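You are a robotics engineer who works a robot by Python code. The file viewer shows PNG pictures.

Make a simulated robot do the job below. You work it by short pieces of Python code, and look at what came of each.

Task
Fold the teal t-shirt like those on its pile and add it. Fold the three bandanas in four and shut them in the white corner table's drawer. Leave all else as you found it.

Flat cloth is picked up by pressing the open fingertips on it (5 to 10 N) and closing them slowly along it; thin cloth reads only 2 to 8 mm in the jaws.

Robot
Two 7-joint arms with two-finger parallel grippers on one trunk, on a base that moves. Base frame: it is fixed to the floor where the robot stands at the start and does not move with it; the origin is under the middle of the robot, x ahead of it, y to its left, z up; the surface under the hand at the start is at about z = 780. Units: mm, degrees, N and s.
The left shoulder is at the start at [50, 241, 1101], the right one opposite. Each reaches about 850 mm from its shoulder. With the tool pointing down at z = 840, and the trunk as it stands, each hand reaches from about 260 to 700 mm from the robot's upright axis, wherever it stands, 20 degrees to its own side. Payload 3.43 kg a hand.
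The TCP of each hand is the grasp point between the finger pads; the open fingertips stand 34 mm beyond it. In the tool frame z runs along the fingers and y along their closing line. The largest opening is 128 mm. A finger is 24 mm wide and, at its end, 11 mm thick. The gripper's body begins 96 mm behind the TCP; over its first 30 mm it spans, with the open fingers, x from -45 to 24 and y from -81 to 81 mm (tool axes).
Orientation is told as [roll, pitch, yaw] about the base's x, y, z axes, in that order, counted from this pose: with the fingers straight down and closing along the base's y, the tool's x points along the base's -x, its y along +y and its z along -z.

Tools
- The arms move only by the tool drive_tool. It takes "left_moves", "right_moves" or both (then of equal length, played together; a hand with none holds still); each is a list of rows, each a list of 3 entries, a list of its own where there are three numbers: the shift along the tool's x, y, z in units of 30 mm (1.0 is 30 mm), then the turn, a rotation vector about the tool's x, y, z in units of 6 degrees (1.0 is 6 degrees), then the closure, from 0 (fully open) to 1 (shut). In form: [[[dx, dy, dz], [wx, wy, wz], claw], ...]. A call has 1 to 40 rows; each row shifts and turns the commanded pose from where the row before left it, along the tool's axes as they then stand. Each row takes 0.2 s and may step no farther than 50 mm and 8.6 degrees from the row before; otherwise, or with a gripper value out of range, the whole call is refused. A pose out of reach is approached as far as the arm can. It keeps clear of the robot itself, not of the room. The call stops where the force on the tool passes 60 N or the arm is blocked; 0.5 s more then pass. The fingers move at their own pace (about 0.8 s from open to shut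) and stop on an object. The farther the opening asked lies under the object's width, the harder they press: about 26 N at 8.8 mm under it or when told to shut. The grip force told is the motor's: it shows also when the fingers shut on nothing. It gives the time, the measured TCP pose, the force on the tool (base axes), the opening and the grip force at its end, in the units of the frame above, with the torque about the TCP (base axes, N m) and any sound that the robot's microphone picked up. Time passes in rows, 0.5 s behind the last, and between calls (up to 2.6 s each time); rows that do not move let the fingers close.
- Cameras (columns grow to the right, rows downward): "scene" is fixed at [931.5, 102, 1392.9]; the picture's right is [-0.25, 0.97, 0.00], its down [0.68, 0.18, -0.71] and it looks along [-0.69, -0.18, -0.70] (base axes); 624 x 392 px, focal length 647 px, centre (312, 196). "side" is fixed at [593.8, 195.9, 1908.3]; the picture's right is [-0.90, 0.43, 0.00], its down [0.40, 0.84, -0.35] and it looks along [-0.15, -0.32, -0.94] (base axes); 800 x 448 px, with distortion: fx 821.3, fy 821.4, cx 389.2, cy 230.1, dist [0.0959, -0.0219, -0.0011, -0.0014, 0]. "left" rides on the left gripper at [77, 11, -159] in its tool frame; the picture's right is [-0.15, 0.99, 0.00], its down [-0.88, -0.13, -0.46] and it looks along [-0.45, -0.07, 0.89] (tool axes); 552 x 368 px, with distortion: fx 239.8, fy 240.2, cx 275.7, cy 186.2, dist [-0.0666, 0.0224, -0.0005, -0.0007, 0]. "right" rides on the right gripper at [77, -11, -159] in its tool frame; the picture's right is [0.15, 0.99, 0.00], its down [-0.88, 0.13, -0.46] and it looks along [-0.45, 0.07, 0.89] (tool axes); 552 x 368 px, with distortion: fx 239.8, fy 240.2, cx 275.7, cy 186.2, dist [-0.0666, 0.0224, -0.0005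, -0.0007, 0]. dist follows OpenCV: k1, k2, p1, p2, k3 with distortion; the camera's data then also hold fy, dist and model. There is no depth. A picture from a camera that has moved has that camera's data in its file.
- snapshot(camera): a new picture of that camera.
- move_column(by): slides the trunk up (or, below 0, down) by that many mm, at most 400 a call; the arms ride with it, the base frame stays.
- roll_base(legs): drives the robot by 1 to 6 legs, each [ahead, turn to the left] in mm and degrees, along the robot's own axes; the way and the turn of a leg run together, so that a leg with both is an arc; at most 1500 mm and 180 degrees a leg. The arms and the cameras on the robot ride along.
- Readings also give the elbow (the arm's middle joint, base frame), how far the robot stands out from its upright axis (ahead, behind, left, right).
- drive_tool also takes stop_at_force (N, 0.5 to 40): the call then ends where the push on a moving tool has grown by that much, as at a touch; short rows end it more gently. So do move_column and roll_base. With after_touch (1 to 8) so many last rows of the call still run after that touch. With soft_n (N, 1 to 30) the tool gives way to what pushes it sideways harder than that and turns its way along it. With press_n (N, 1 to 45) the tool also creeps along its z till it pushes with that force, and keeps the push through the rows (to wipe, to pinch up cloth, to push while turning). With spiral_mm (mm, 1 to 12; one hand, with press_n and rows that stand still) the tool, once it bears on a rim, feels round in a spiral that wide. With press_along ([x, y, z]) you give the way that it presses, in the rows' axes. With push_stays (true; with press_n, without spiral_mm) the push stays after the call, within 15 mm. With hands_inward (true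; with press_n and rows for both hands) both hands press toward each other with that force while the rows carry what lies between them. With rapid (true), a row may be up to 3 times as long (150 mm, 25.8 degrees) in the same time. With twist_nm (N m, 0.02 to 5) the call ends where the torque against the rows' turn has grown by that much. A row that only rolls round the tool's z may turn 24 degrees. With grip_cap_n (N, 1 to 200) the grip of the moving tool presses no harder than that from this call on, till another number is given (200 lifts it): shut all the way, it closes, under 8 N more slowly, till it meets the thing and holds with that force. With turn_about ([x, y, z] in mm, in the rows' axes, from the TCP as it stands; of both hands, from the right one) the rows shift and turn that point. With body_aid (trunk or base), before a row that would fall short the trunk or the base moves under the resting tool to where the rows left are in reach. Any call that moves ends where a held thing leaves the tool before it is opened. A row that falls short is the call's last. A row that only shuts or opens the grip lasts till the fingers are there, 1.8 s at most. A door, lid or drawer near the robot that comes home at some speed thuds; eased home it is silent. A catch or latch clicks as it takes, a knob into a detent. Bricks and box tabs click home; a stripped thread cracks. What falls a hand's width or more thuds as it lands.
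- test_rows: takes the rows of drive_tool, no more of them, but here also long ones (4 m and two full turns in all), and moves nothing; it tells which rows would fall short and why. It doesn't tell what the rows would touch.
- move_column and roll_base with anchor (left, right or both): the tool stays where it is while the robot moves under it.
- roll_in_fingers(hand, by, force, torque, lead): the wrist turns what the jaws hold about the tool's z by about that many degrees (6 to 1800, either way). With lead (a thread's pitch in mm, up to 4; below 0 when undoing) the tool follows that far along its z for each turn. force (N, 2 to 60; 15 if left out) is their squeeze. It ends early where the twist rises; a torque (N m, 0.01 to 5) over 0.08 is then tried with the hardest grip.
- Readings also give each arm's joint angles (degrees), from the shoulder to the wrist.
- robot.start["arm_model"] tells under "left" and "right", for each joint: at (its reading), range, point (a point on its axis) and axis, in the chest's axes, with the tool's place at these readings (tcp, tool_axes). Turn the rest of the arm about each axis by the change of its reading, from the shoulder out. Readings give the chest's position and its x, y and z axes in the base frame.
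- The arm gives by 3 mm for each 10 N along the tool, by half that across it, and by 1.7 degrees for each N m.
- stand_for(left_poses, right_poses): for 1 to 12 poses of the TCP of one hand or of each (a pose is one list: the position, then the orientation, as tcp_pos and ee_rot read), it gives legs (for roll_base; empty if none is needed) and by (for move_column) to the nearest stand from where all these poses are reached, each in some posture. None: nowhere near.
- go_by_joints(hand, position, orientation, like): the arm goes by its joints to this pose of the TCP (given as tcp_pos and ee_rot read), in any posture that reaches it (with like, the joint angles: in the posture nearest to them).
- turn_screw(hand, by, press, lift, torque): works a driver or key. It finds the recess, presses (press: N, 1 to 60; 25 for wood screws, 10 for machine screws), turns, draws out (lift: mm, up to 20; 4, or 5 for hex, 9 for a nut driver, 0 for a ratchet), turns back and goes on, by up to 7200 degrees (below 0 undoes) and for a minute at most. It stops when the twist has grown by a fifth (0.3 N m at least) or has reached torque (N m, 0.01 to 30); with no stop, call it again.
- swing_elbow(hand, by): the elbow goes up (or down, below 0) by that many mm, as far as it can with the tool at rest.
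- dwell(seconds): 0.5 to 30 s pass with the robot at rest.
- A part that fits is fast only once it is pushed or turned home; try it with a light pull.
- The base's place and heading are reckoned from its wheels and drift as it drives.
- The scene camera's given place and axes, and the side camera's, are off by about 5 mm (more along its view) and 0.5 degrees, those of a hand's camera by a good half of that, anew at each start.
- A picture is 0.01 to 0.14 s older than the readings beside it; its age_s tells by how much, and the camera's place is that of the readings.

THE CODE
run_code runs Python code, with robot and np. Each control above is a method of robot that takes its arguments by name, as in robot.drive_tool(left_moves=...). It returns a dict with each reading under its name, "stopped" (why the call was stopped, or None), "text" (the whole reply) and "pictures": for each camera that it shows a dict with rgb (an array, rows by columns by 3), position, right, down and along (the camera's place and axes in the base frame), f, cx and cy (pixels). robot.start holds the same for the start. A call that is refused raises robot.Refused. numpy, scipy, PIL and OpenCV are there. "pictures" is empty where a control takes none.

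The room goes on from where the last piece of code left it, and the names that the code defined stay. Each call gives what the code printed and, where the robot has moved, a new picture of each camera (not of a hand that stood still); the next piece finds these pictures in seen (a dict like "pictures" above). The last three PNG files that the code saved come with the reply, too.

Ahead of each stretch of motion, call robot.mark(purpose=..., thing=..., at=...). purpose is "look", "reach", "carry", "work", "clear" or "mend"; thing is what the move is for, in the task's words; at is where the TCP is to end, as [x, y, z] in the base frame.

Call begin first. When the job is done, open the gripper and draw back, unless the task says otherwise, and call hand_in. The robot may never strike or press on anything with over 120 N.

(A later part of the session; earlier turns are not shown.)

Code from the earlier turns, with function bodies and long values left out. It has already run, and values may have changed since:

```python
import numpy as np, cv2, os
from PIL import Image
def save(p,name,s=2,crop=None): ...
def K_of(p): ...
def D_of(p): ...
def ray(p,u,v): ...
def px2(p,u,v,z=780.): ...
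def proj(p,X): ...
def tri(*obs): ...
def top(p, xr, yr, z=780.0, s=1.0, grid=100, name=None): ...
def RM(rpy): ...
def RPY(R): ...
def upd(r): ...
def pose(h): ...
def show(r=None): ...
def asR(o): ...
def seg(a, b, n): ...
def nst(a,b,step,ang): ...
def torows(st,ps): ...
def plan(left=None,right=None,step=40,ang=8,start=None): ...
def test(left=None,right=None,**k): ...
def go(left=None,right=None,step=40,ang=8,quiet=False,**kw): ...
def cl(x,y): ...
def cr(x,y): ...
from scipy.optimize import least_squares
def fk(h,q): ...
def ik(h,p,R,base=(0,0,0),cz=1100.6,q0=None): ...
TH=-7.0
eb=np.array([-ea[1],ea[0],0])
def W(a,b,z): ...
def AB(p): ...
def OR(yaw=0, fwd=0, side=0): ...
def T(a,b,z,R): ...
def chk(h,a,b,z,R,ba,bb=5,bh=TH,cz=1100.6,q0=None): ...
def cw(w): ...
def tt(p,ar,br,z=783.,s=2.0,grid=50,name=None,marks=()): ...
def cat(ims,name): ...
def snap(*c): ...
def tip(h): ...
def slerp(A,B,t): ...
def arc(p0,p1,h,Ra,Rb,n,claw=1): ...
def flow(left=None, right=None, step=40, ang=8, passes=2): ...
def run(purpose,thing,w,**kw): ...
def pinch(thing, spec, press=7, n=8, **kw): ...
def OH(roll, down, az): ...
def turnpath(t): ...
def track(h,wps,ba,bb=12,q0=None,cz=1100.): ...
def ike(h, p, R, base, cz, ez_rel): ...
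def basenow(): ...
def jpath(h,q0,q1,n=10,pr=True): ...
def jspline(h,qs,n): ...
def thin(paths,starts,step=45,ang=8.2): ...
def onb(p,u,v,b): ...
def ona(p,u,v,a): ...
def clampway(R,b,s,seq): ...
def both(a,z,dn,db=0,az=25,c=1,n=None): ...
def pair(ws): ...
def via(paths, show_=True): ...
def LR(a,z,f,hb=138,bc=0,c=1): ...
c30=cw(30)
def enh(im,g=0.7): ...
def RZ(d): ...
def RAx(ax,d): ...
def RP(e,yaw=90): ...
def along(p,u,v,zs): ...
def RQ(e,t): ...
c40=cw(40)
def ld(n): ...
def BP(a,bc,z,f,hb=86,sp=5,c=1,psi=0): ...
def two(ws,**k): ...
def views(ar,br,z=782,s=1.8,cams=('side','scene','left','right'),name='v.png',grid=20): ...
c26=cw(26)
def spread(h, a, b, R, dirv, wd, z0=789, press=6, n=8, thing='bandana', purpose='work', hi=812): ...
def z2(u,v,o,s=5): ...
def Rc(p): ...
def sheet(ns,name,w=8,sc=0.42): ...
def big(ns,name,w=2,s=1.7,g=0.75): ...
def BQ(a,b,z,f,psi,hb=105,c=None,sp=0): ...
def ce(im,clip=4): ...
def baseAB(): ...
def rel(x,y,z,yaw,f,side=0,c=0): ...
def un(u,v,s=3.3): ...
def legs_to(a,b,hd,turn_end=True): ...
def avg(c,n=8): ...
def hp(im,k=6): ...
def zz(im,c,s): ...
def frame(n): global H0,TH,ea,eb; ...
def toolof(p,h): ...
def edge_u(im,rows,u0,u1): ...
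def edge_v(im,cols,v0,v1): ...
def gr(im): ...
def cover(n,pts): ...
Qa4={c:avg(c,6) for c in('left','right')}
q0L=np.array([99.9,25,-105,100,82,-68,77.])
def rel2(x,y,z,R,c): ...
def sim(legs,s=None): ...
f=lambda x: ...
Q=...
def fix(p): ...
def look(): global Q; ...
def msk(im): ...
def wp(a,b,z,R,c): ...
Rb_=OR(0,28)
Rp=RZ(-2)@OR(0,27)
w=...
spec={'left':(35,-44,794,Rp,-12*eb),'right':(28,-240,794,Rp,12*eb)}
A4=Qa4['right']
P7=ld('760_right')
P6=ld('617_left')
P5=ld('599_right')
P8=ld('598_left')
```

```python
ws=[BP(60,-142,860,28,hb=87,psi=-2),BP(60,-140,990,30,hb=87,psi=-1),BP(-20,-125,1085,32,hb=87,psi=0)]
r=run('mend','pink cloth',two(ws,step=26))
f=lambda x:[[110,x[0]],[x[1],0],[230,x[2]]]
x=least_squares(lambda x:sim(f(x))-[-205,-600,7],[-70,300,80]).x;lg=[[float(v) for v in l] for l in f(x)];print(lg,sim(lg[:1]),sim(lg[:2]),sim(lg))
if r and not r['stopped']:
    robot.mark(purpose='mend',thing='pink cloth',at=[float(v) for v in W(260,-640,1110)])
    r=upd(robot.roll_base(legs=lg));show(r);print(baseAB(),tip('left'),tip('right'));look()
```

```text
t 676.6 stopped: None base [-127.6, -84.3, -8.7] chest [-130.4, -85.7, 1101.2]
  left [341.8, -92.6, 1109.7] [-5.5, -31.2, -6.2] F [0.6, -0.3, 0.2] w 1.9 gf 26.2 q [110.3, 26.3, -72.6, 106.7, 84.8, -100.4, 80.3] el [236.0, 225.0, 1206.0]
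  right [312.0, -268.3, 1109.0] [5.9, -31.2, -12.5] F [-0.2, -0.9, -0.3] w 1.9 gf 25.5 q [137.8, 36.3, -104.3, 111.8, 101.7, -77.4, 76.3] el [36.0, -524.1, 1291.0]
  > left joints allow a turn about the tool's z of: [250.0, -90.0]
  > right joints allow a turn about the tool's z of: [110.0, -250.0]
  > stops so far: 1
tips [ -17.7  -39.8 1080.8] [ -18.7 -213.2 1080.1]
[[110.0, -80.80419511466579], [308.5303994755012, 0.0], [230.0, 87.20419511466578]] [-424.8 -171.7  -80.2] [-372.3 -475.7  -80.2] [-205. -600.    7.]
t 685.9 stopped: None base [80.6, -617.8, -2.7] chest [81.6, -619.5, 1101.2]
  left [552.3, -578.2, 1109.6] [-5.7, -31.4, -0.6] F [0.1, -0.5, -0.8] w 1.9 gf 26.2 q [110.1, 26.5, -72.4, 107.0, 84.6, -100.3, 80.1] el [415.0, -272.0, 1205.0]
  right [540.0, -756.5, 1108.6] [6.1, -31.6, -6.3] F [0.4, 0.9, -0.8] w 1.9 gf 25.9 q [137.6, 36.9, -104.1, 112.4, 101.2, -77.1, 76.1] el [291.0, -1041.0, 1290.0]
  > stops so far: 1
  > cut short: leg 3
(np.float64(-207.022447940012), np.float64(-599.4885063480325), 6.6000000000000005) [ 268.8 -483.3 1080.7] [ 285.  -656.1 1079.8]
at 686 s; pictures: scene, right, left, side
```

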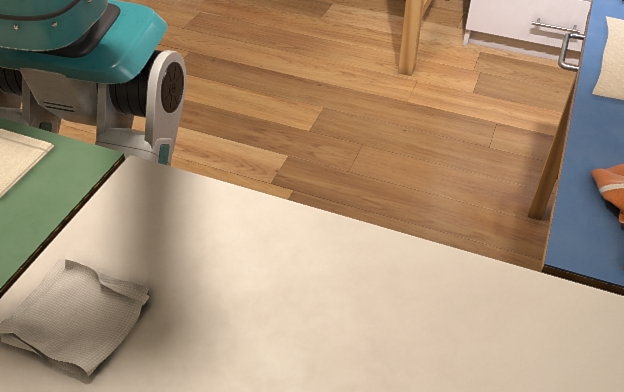

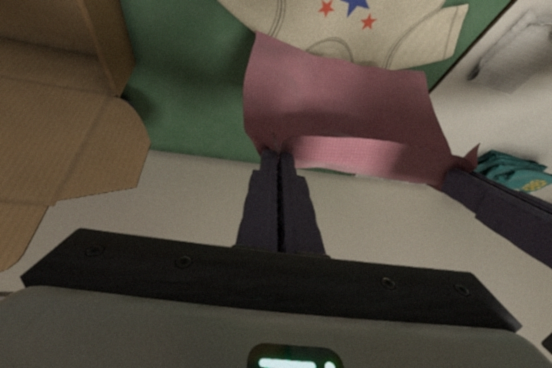

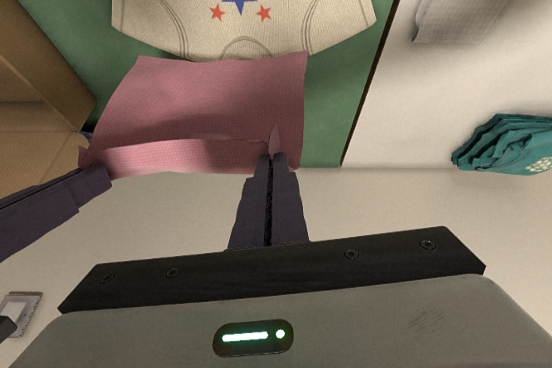

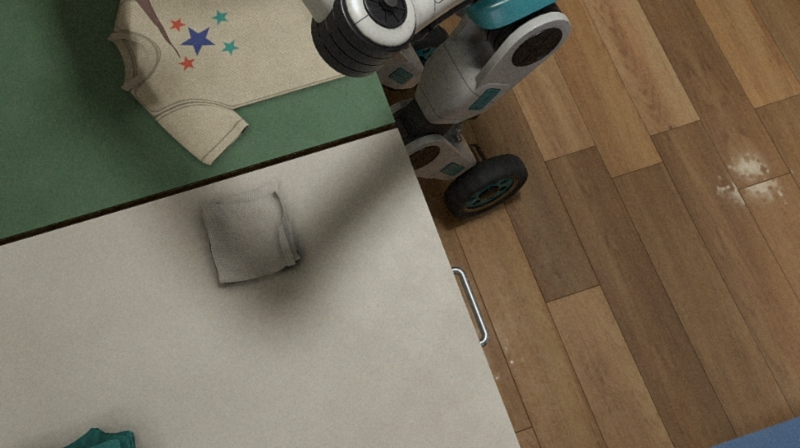

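```python
views((150,720),(-760,-220),z=782,s=1.1,cams=('side','left','right'),name='s1.png',grid=50)
for a_,f_ in ((600,55),(615,60),(630,65),(640,72)):
    ws=[BP(450,-490,1060,42,hb=87),BP(a_,-440,1010,f_,hb=87),BP(a_,-440,975,f_,hb=87),BP(a_-60,-440,930,f_-10,hb=87),BP(430,-440,790,27,hb=87)]
    w=two(ws,step=26);print(a_,f_,robot.test_rows(**plan(w['left'],w['right'],48,8.4))['text'][:330])
```

```text
600 55 every row is in reach
615 60 every row is in reach
630 65 every row is in reach
640 72 every row is in reach
at 687 s; pictures: scene, side, s1.png
```

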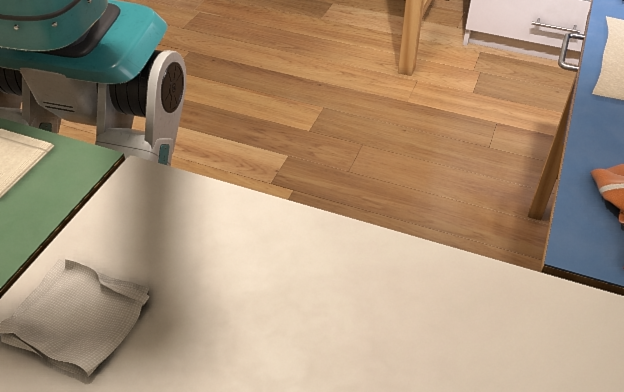

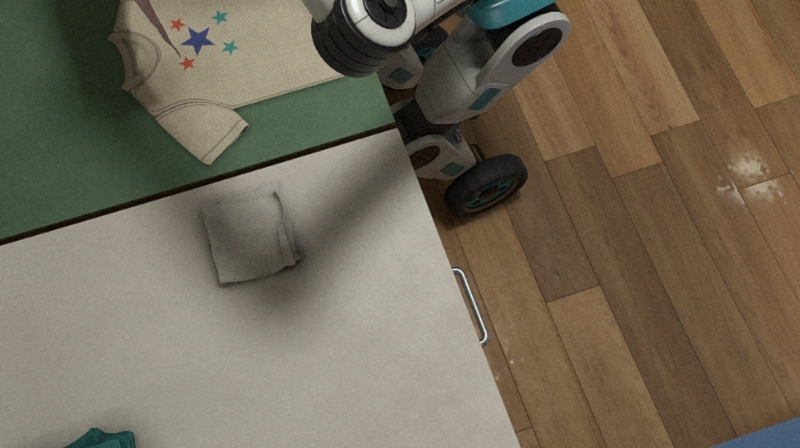

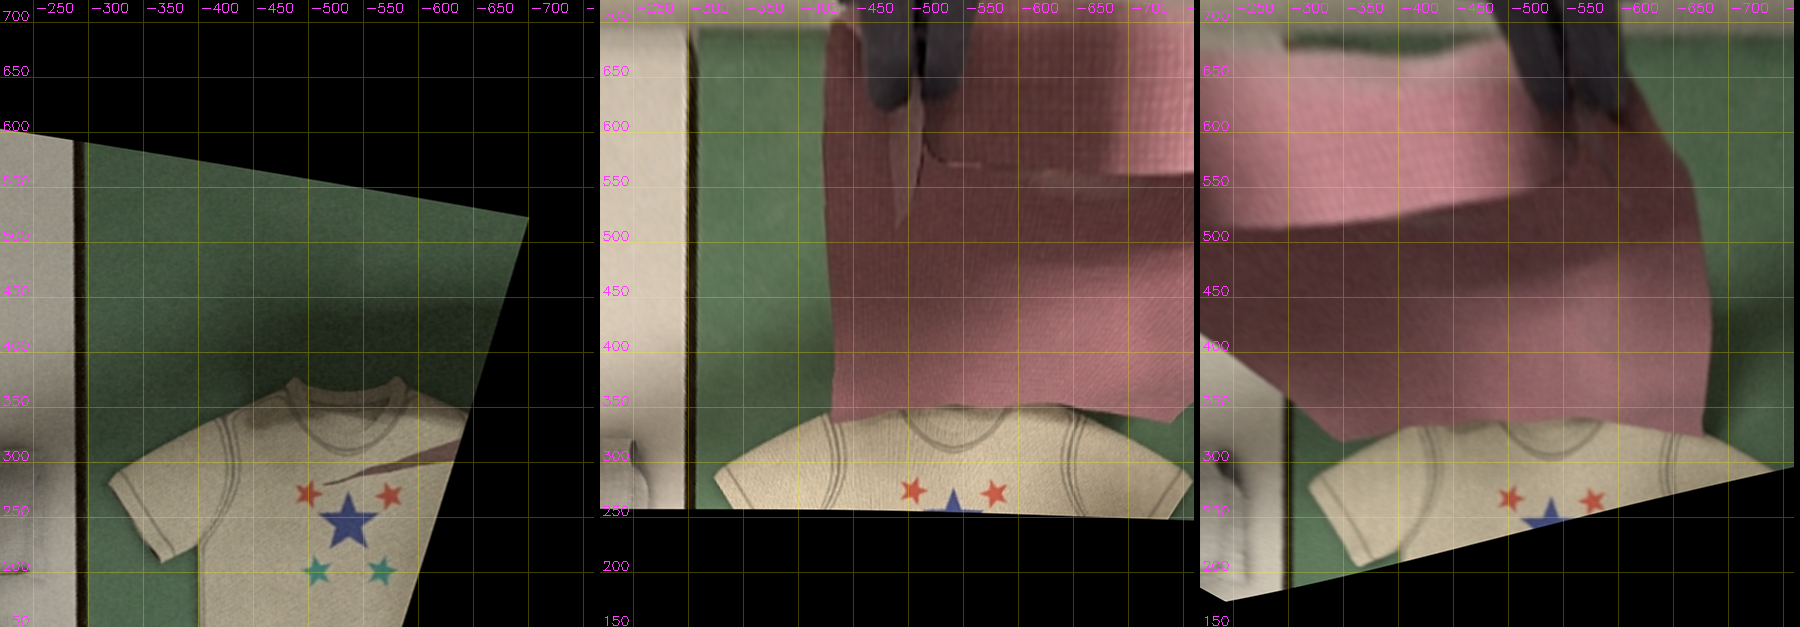

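```python
ws=[BP(450,-490,1060,42,hb=87,psi=1),BP(600,-445,1030,58,hb=87),BP(630,-441,1010,63,hb=87)]
r=run('mend','pink cloth',two(ws,step=22));look()
cat([zz(Q['left']['rgb'],(40,0,340,200),3),zz(Q['right']['rgb'],(210,0,510,200),3)],'s2.png')
```

```text
t 691.1 stopped: None base [80.7, -617.8, -2.7] chest [81.6, -619.3, 1100.6]
  left [917.6, -506.0, 1025.1] [-11.0, -62.4, 0.4] F [-0.2, -2.0, 0.3] w 1.9 gf 25.8 q [88.7, 17.0, -78.6, 46.7, 53.0, -39.2, 37.7] el [448.0, -323.0, 1098.0]
  right [888.9, -679.2, 1025.4] [10.7, -62.6, -18.9] F [-0.3, 0.0, -0.3] w 1.9 gf 26.0 q [101.3, -9.6, -118.7, 31.5, 65.3, -44.4, 74.2] el [422.0, -807.0, 1150.0]
  > left joints allow a turn about the tool's z of: [220.0, -180.0]
  > right joints allow a turn about the tool's z of: [100.0, -250.0]
  > stops so far: 1
tips [ 629.9 -353.8 1009.6] [ 629.6 -526.7 1010. ]
at 691 s; pictures: scene, right, left, side, s2.png
```

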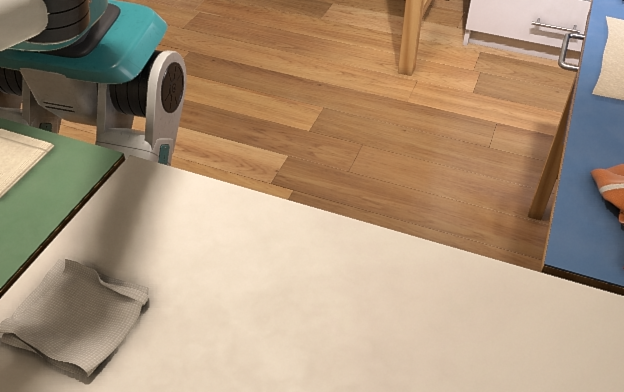

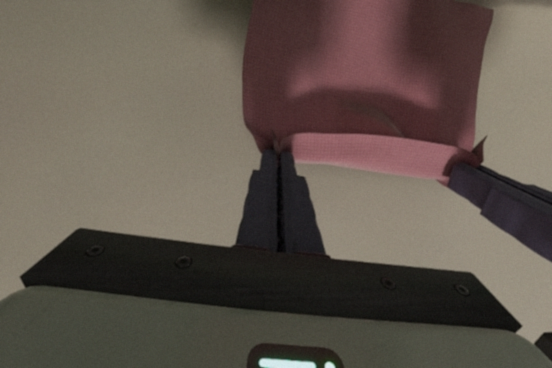

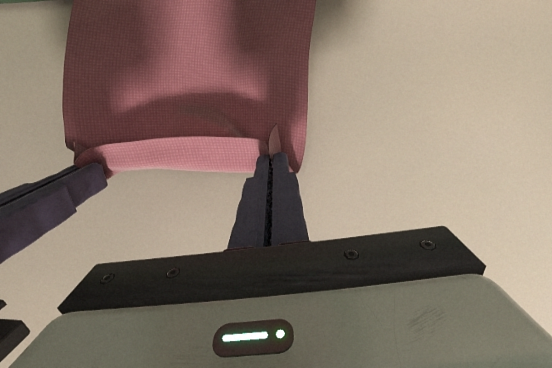

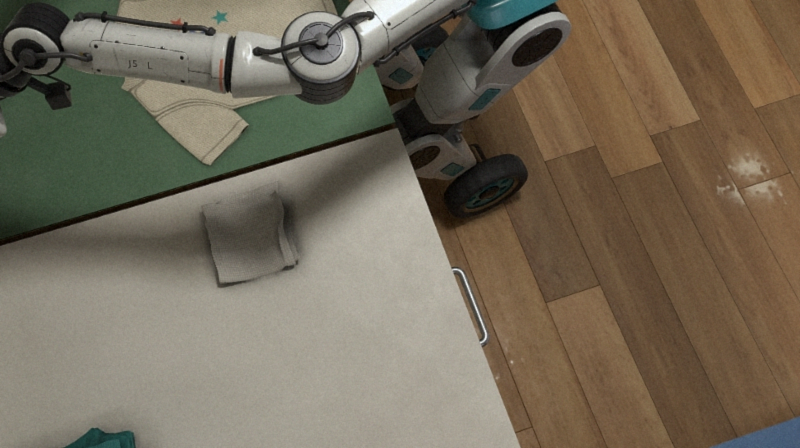

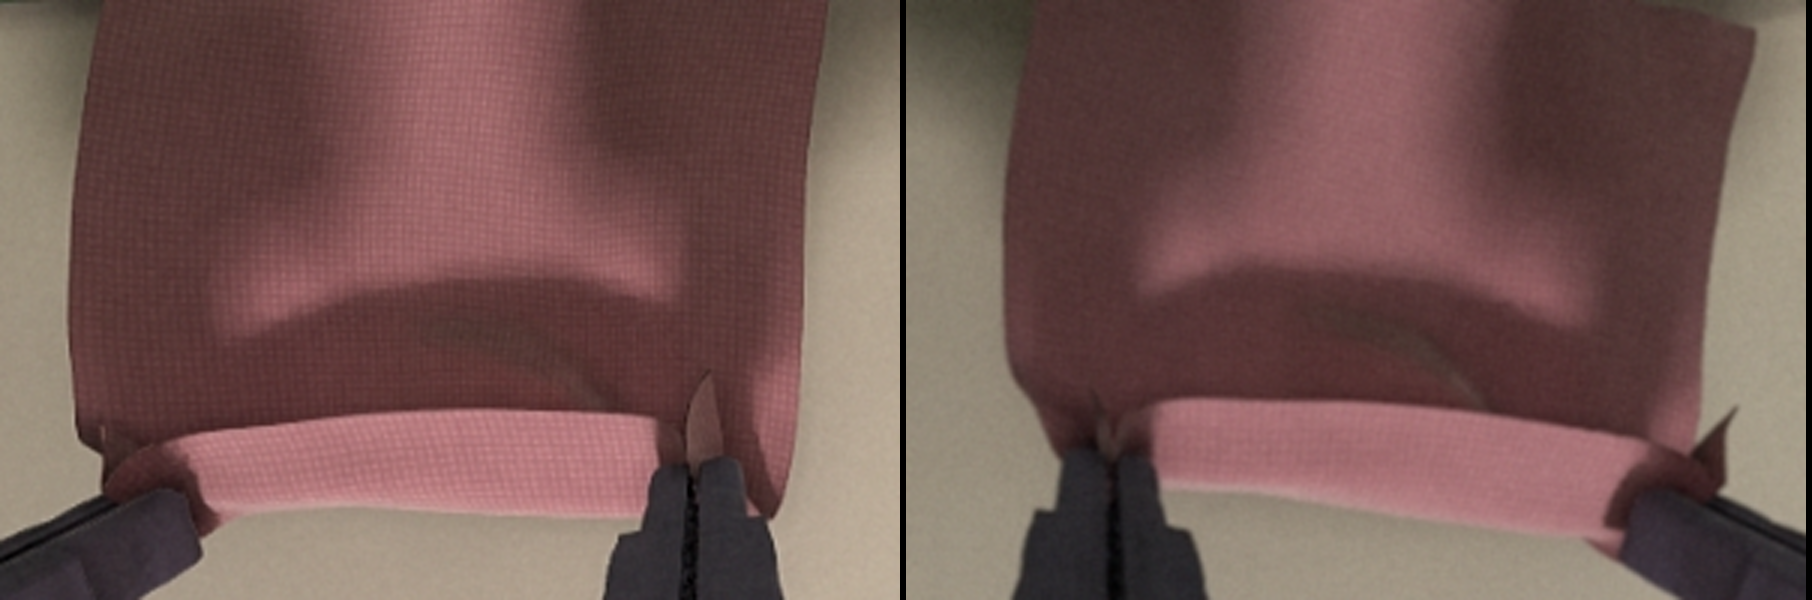

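```python
o,d=ray(Q['right'],492,10)
print([AB(o+d*s_).round().tolist() for s_ in (300,330,360)])
ws=[BP(636,-441,968,64,hb=87),BP(615,-441,950,61,hb=87),BP(555,-441,888,50,hb=87),BP(485,-441,822,35,hb=87),BP(445,-441,797,28,hb=87)]
r=run('mend','pink cloth',two(ws,step=14));look()
views((350,720),(-620,-260),z=782,s=1.6,cams=('side','left','right'),name='s1.png',grid=50)
```

```text
[[601.0, -354.0, 874.0], [619.0, -335.0, 859.0], [636.0, -317.0, 843.0]]
t 698.0 stopped: None base [80.7, -617.8, -2.7] chest [81.8, -619.3, 1101.0]
  left [750.0, -477.6, 826.2] [-5.7, -28.3, -6.4] F [-0.6, 0.3, -0.9] w 1.9 gf 25.8 q [79.0, 32.5, -84.6, 75.3, 66.9, -61.8, 41.3] el [417.0, -243.0, 1051.0]
  right [720.5, -655.0, 827.2] [5.9, -28.0, -11.7] F [1.2, -0.6, 0.3] w 1.9 gf 26.3 q [95.6, 4.3, -113.2, 66.1, 77.3, -57.6, 77.9] el [430.0, -882.0, 1123.0]
  > left joints allow a turn about the tool's z of: [210.0, -140.0]
  > right joints allow a turn about the tool's z of: [100.0, -250.0]
  > stops so far: 1
tips [ 445.8 -354.   796.4] [ 445.2 -528.4  797.3]
at 698 s; pictures: scene, right, left, side, s1.png
```

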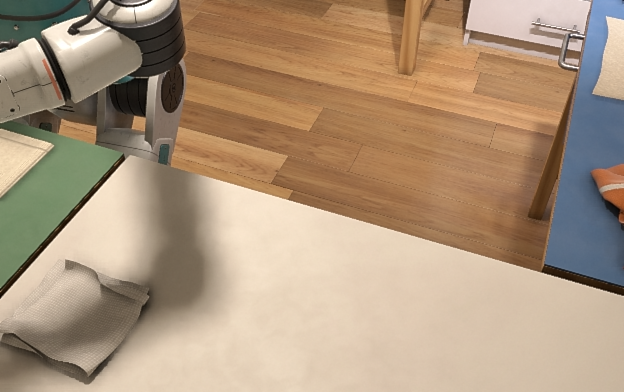

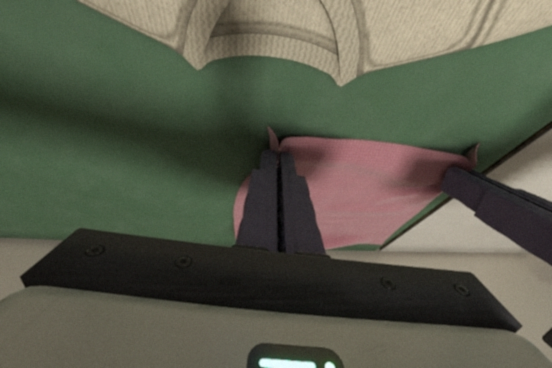

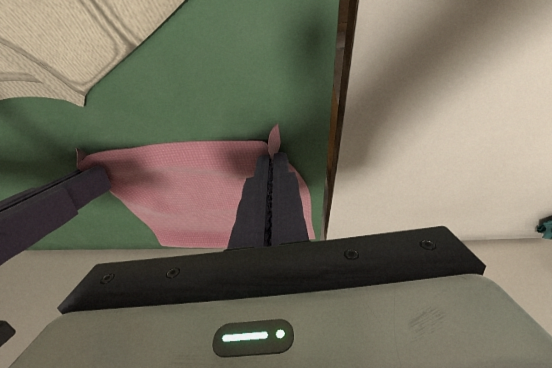

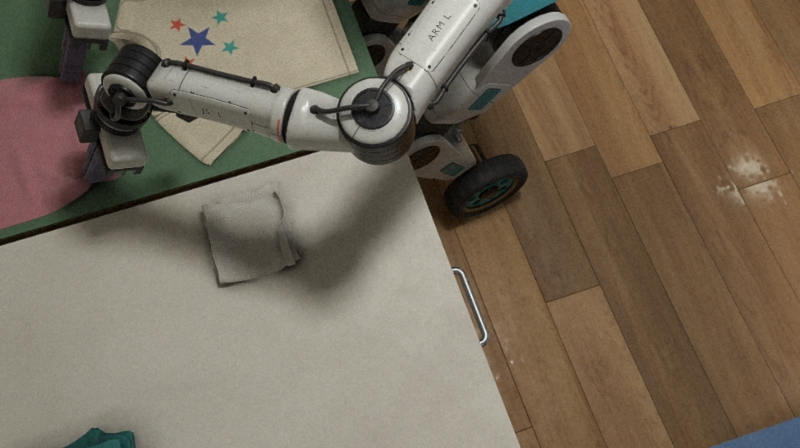

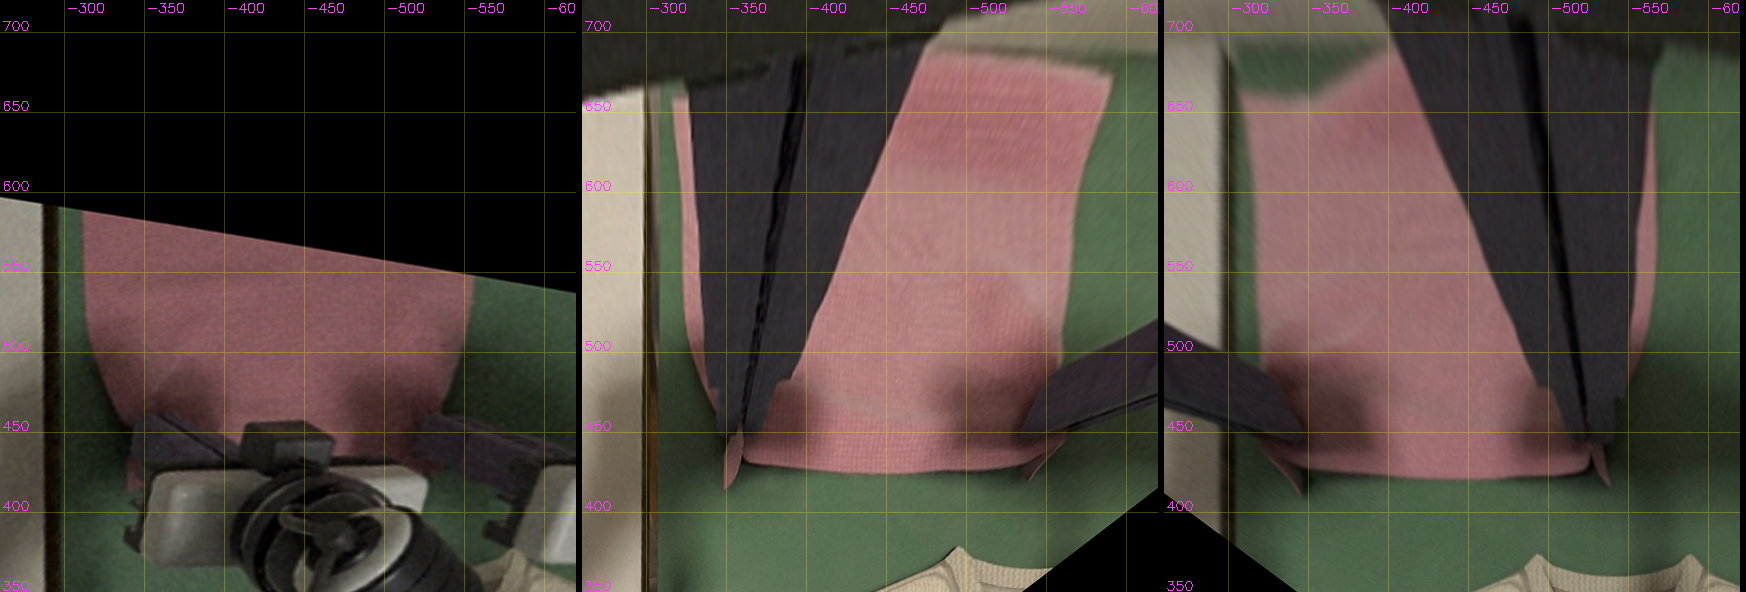

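```python
ws=[BP(424,-441,790,28,hb=87)]
r=run('mend','pink cloth',two(ws,step=6,passes=0));look()
cat([zz(enh(Q['left']['rgb'],0.8),(100,180,340,260),4),zz(enh(Q['right']['rgb'],0.8),(220,180,420,270),4)],'s2.png')
views((350,720),(-620,-260),z=782,s=1.6,cams=('left','right'),name='s3.png',grid=50)
```

```text
t 699.3 stopped: None base [80.7, -617.8, -2.7] chest [81.8, -619.3, 1101.5]
  left [728.6, -473.7, 820.7] [-5.4, -27.7, -7.0] F [1.7, 0.0, 0.7] w 1.9 gf 25.5 q [78.1, 35.6, -84.9, 81.3, 65.4, -62.6, 44.0] el [409.0, -228.0, 1049.0]
  right [700.6, -650.9, 819.7] [5.7, -27.5, -12.2] F [0.6, -0.9, -0.6] w 1.9 gf 26.2 q [96.5, 4.8, -114.9, 71.0, 76.2, -57.8, 83.2] el [429.0, -885.0, 1128.0]
  > left joints allow a turn about the tool's z of: [220.0, -180.0]
  > right joints allow a turn about the tool's z of: [90.0, -250.0]
  > stops so far: 1
tips [ 423.8 -353.6  790.7] [ 424.7 -527.9  789.7]
at 699 s; pictures: scene, right, left, side, s2.png, s3.png
```

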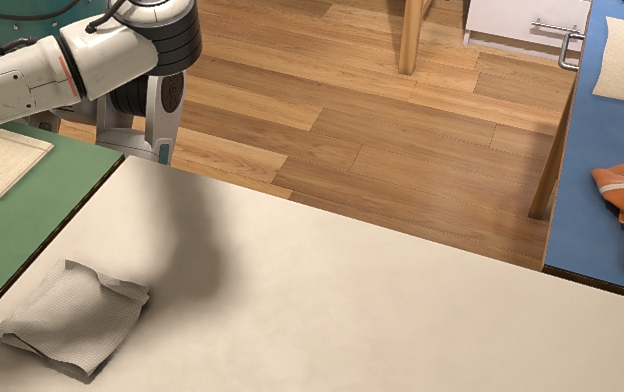

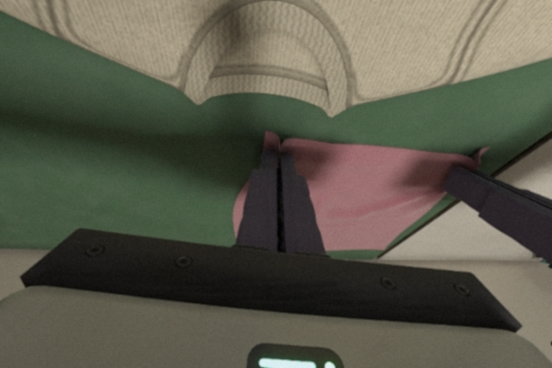

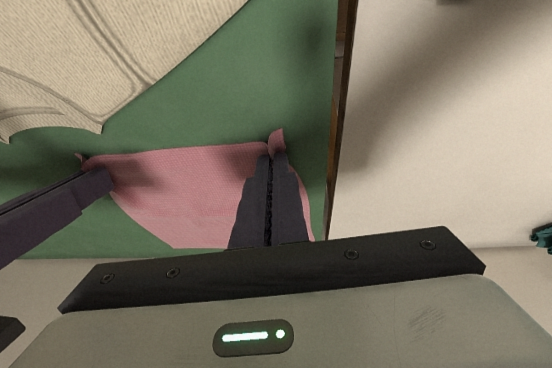

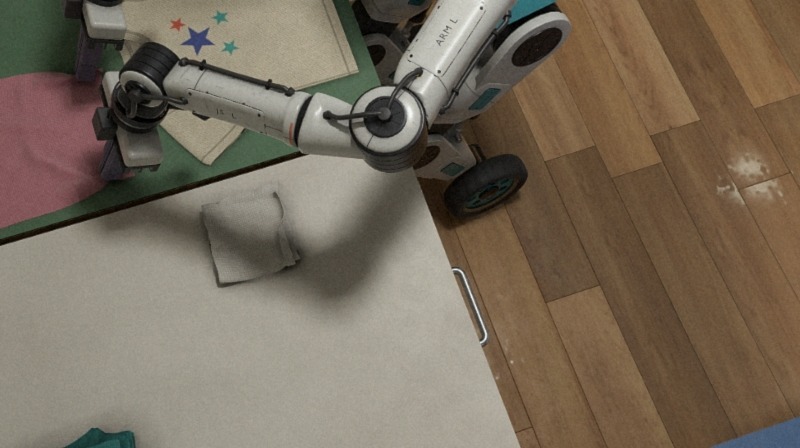

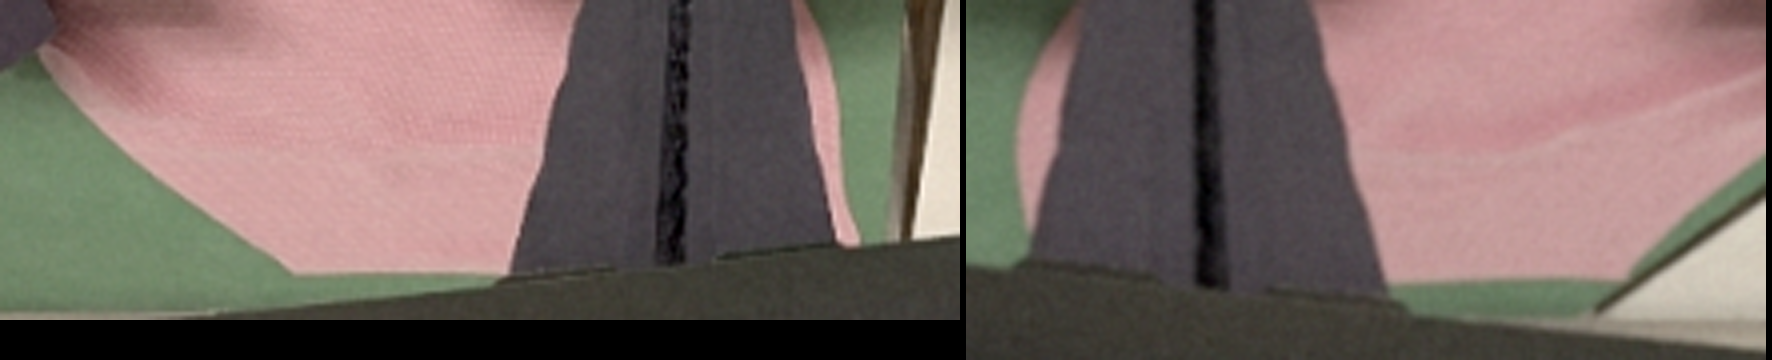

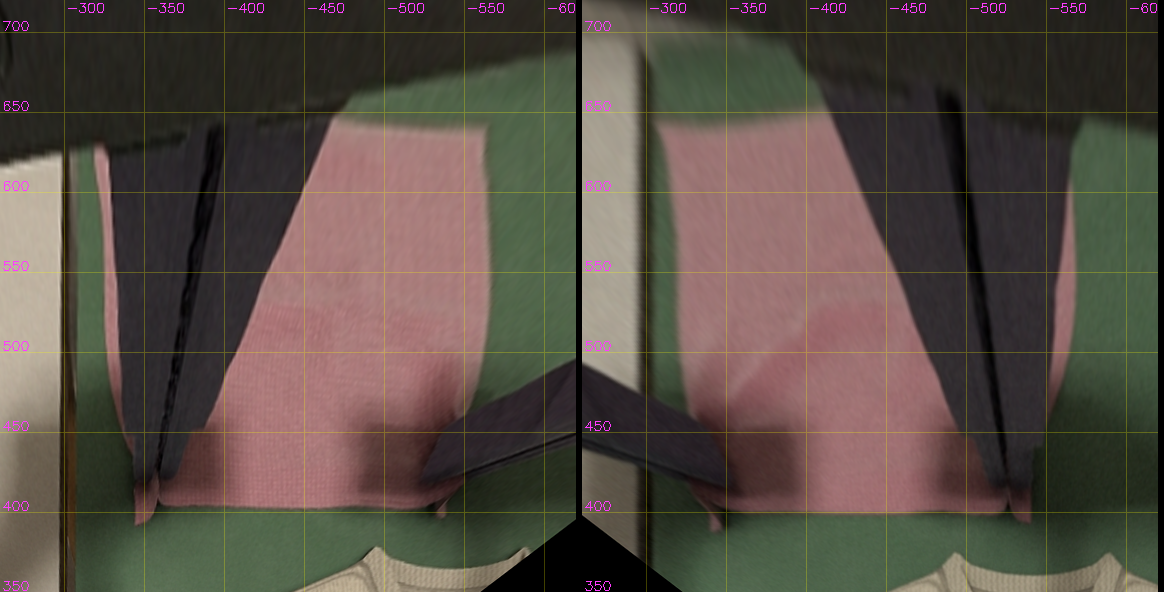

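```python
w=two([BP(428,-441,787.5,27,hb=87)],step=8,passes=0)
a1=BP(428,-441,787,27,hb=101,c=cw(30),sp=3)
w['left']+= [(*a1[0],6),(None,None,None,1)];w['right']+=[(*a1[1],6),(None,None,None,1)]
a2=BP(405,-441,860,26,hb=103,c=cw(30),sp=2);w['left']+=[(*a2[0],4)];w['right']+=[(*a2[1],4)]
r=run('mend','pink cloth',w);look()
views((350,720),(-620,-260),z=782,s=1.6,cams=('side','left','right'),name='s1.png',grid=50)
frame('white')
N=[(ld('686_right'),113/1.7,(970-626)/1.7),(ld('605_left'),186/1.7,(1035-626)/1.7),(ld('760_right'),262/1.7,293/1.7),(ld('612_right'),(1302-938)/1.7,(1040-626)/1.7)]
X,e=tri(*N);print(AB(X),e)
frame('w2')
cat([zz(enh(ld('686_right')['rgb'],0.55),(0,130,110,240),6),zz(enh(ld('028_left')['rgb'],0.6),(90,225,150,285),11),zz(enh(ld('185_left')['rgb'],0.6),(295,190,345,240),11)],'s2.png')
```

```text
t 702.3 stopped: None base [80.7, -617.8, -2.7] chest [82.0, -619.2, 1101.7]
  left [713.3, -456.2, 890.5] [-2.5, -25.8, -8.0] F [0.6, -1.0, -2.4] w 30.4 gf 0.0 q [85.7, 38.5, -83.4, 86.2, 70.6, -73.0, 43.3] el [405.0, -215.0, 1085.0]
  right [678.9, -662.8, 890.6] [2.2, -26.2, -10.4] F [0.1, -0.5, -0.5] w 29.8 gf 0.1 q [104.9, 8.0, -111.5, 77.7, 82.7, -66.4, 80.5] el [420.0, -901.0, 1174.0]
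  > left joints allow a turn about the tool's z of: [210.0, -130.0]
  > right joints allow a turn about the tool's z of: [90.0, -250.0]
  > stops so far: 1
tips [ 404.8 -337.4  859.9] [ 404.4 -544.7  860.1]
[ 575.4 -888.4  794.7] [np.float64(7.400846811079176), np.float64(13.332868766127383), np.float64(11.069822596801208), np.float64(2.1029600287087655)]
at 702 s; pictures: scene, right, left, side, s1.png, s2.png
```

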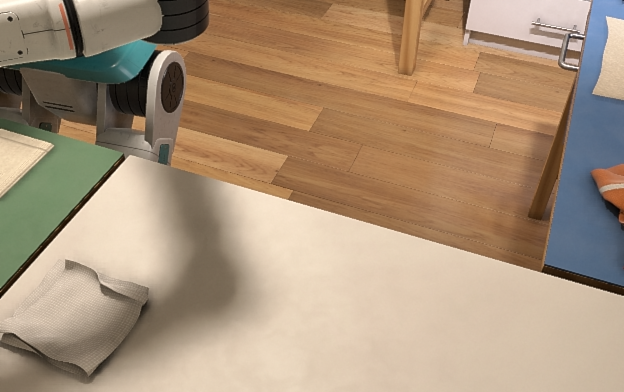

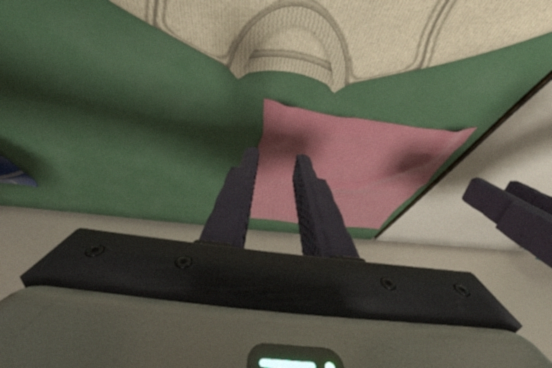

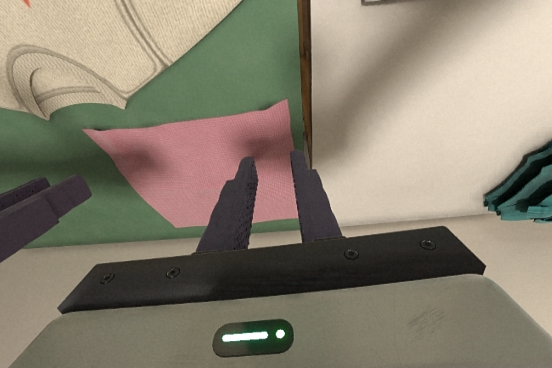

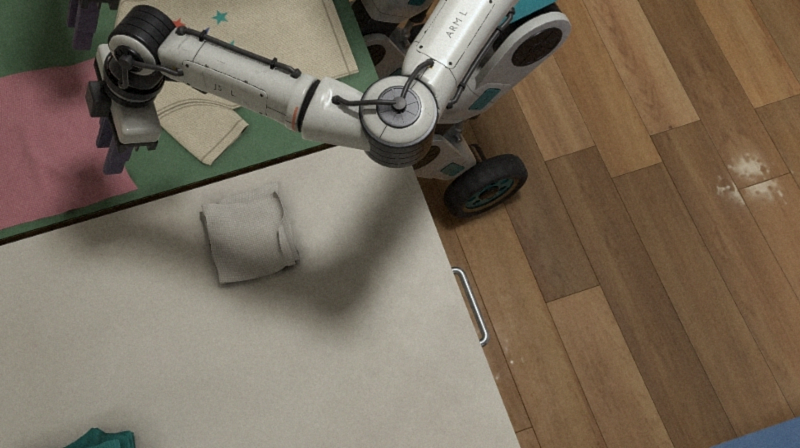

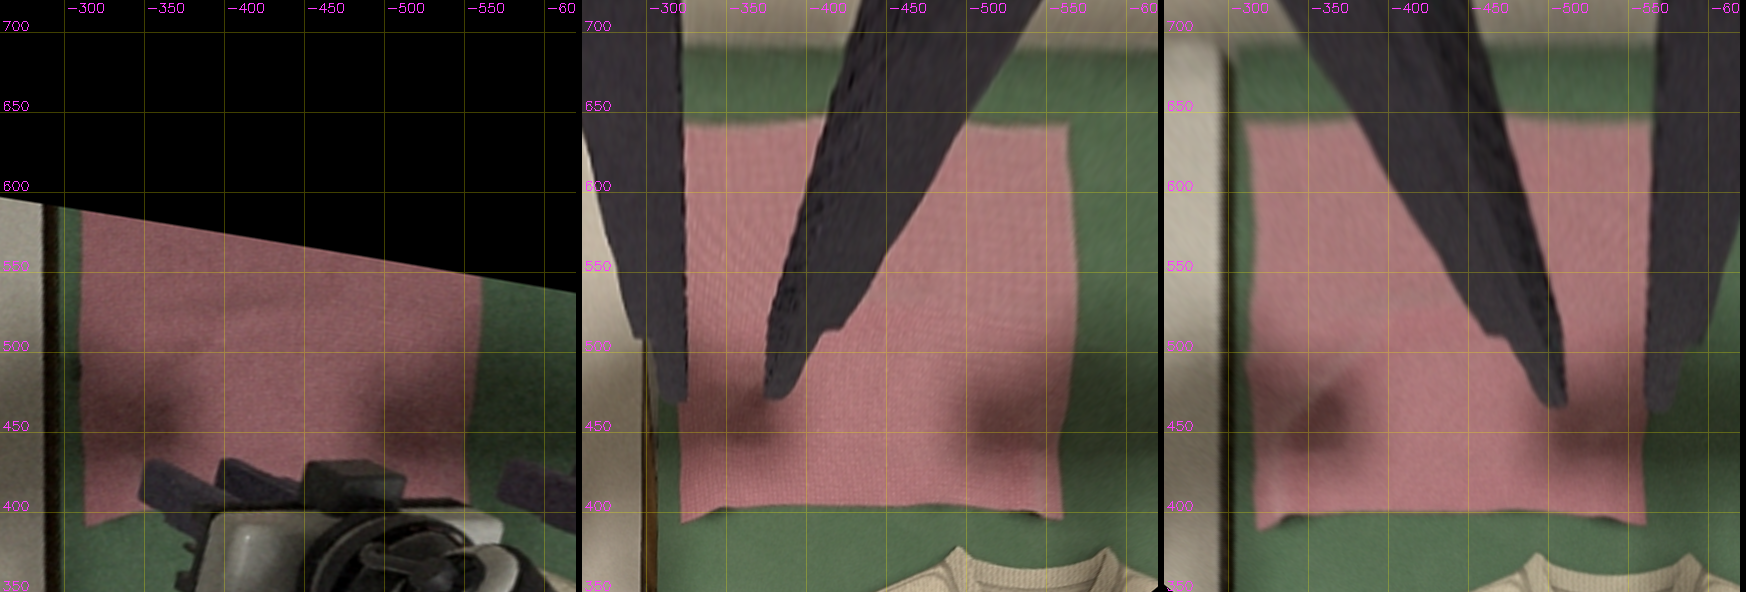

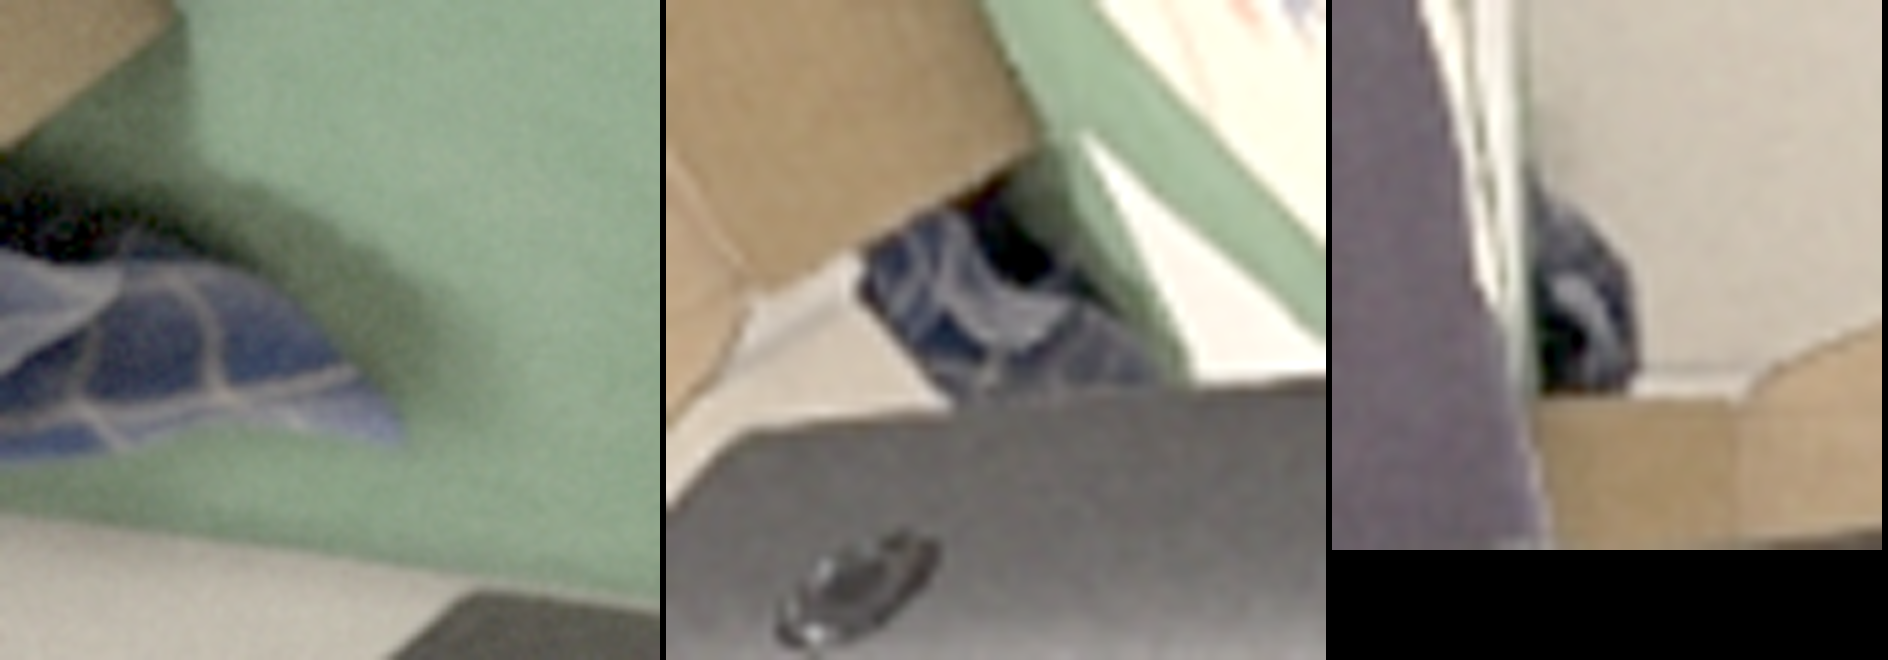

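```python
# carton as points
def lidp(b,z): return (425+(z-868)*0.12,b,z)
CP=[lidp(b,z) for b in np.arange(-1185,-889,12) for z in np.arange(868,1160,12)]
for z in np.arange(875,1062,8):
    bm=np.interp(z,[875,900,925,950,1025,1062],[-880,-845,-825,-815,-808,-890]);CP+=[lidp(b,z) for b in np.arange(bm,-900,-10)]
CP+=[(a,-880,z) for a in np.arange(233,430,10) for z in (790,830,868)]+[(233,b,868) for b in np.arange(-1185,-880,12)]+[(428,b,z) for b in np.arange(-1185,-880,12) for z in (800,835)]
CP=np.array(CP,float)
def boxd(P,lo,hi): d=np.maximum(np.maximum(np.array(lo)-P,P-np.array(hi)),0);return np.linalg.norm(d,axis=1).min()
def hand_clear(p,R,Pw):
    P=(Pw-p)@R
    return min(boxd(P,(-14,-42,-96),(14,42,34)),boxd(P,(-45,-83,-130),(26,83,-96)),boxd(P,(-55,-83,-175),(45,83,-126)),boxd(P,(40,-35,-190),(100,35,-140)),boxd(P,(-50,-50,-265),(50,50,-170)))
def segd(P,A,B): t=np.clip((P-A)@(B-A)/((B-A)@(B-A)),0,1);return np.linalg.norm(P-A-np.outer(t,B-A),axis=1).min()
def clr(h,a,b,z,R,st,q0=None,cz=1101):
    B=W(st[0],st[1],0);hd=st[2]+TH;q,e,pts=ik(h,T(a,b,z,R),R,(B[0],B[1],hd),cz,q0L if q0 is None else q0)
    Pw=np.array([W(*c) for c in CP]);wp_=lambda v:RZ(hd)@v+np.array([B[0],B[1],cz])
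    el,wr=wp_(pts[3]),wp_(pts[5])
    print(h,(a,b,z),'err %.0f'%e,q.round(),'hand %.0f forearm %.0f'%(hand_clear(T(a,b,z,R),R,Pw),segd(Pw,el,wr)-48),'elbow',AB(el).round(),'wrist',AB(wr).round());return q
for st in ((-255,-720,-55),(-245,-760,-40)):
    print(st)
    for az,f_ in ((-75,50),(-70,40),(-80,35)):
        clr('left',570,-915,790,RZ(az)@OR(0,f_),st)
    clr('left',430,-670,930,RZ(-55)@OR(0,40),st)
```

```text
(-255, -720, -55)
left (570, -915, 790) err 0 [ 58.  67. -69.  50. 131. -43. -64.] hand 20 forearm 76 elbow [ 269. -561. 1036.] wrist [ 516. -715.  964.]
left (570, -915, 790) err 0 [ 71.  66. -82.  53. 116. -45. -42.] hand 11 forearm 39 elbow [ 275. -575. 1058.] wrist [ 511. -752.  997.]
left (570, -915, 790) err 0 [ 73.  57. -75.  34. 114. -62. -59.] hand 31 forearm 38 elbow [ 278. -627. 1051.] wrist [ 543. -763. 1011.]
left (430, -670, 930) err 0 [110. 124. -92. 112.  93. -69. -13.] hand 118 forearm 277 elbow [ 107. -349. 1045.] wrist [ 330. -528. 1137.]
(-245, -760, -40)
left (570, -915, 790) err 0 [ 65.  44. -61.  35. 115. -53. -66.] hand 20 forearm 73 elbow [ 246. -594. 1012.] wrist [ 516. -715.  964.]
left (570, -915, 790) err 0 [ 73.  43. -74.  38. 108. -53. -48.] hand 11 forearm 36 elbow [ 252. -604. 1037.] wrist [ 511. -752.  997.]
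left (570, -915, 790) err 8 [ 80.  29. -78.   8. 115. -67. -70.] hand 31 forearm 21 elbow [ 246. -685. 1055.] wrist [ 533. -761. 1012.]
left (430, -670, 930) err 0 [109. 104. -99. 108.  97. -62. -13.] hand 118 forearm 277 elbow [ 104. -339. 1079.] wrist [ 330. -528. 1137.]
at 702 s; pictures: none, as the robot has not moved
```

```python
w=flow(left=[wp(330,-250,920,OR(0,30),c40),rel2(360,570,935,OR(0,40),c40)],right=[wp(300,-600,940,OR(0,22),c30),rel2(360,-190,1000,OR(0,12),c30)],step=38)
r=run('reach','navy bandana',w)
f=lambda x:[[x[0],-10],[0,x[1]],[x[2],8]]
x=least_squares(lambda x:sim(f(x))-[-258,-720,-55],[-110,-60,130]).x;lg=[[float(v) for v in l] for l in f(x)];print(lg,sim(lg[:1]),sim(lg))
if r and not r['stopped']:
    robot.mark(purpose='reach',thing='navy bandana',at=[float(v) for v in W(410,-680,960)])
    r=upd(robot.roll_base(legs=lg));show(r);print(baseAB(),tip('left'),tip('right'));look()
    Image.fromarray(enh(zz(Q['left']['rgb'],(60,20,460,270),4),0.7)).save('s3.png')
```

```text
t 705.7 stopped: None base [80.7, -617.8, -2.7] chest [81.8, -619.3, 1100.3]
  left [447.3, -65.7, 960.5] [0.2, -40.1, -3.0] F [0.6, -1.6, 0.1] w 40.3 gf 0.1 q [92.3, 123.4, -83.2, 115.6, 98.4, -58.7, -9.1] el [2.0, -104.0, 1097.0]
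  right [425.1, -825.2, 1033.1] [-0.1, -12.2, -2.6] F [0.0, 0.2, -1.1] w 29.8 gf 0.0 q [130.4, 52.0, -98.3, 127.6, 112.1, -90.8, 74.4] el [269.0, -1102.0, 1232.0]
  > left joints allow a turn about the tool's z of: [160.0, -180.0]
  > right joints allow a turn about the tool's z of: [100.0, -250.0]
  > stops so far: 1
tips [ 86.1   8.7 934.5] [ 172.3 -746.2  999.9]
[[-121.8515621228418, -10.0], [0.0, -59.6], [137.0077702490539, 8.0]] [-328.5 -602.7   -3.4] [-258. -720.  -55.]
t 710.8 stopped: None base [11.6, -729.3, -64.3] chest [12.0, -728.0, 1100.3]
  left [672.3, -786.7, 959.6] [0.1, -40.1, -64.6] F [-2.6, 0.5, 1.1] w 40.3 gf 0.1 q [92.1, 123.5, -83.3, 115.7, 98.5, -58.4, -9.2] el [427.0, -412.0, 1097.0]
  right [-6.1, -1127.9, 1033.1] [-0.1, -12.2, -64.3] F [-0.5, -0.4, -0.4] w 29.8 gf 0.1 q [130.3, 52.0, -98.3, 127.6, 112.1, -90.9, 74.5] el [-324.0, -1122.0, 1232.0]
  > stops so far: 1
(np.float64(-258.1735912122111), np.float64(-717.809977526965), -55.0) [ 415.4 -687.   933.6] [ -207.3 -1121.3   999.9]
at 711 s; pictures: scene, right, left, side, s3.png
```

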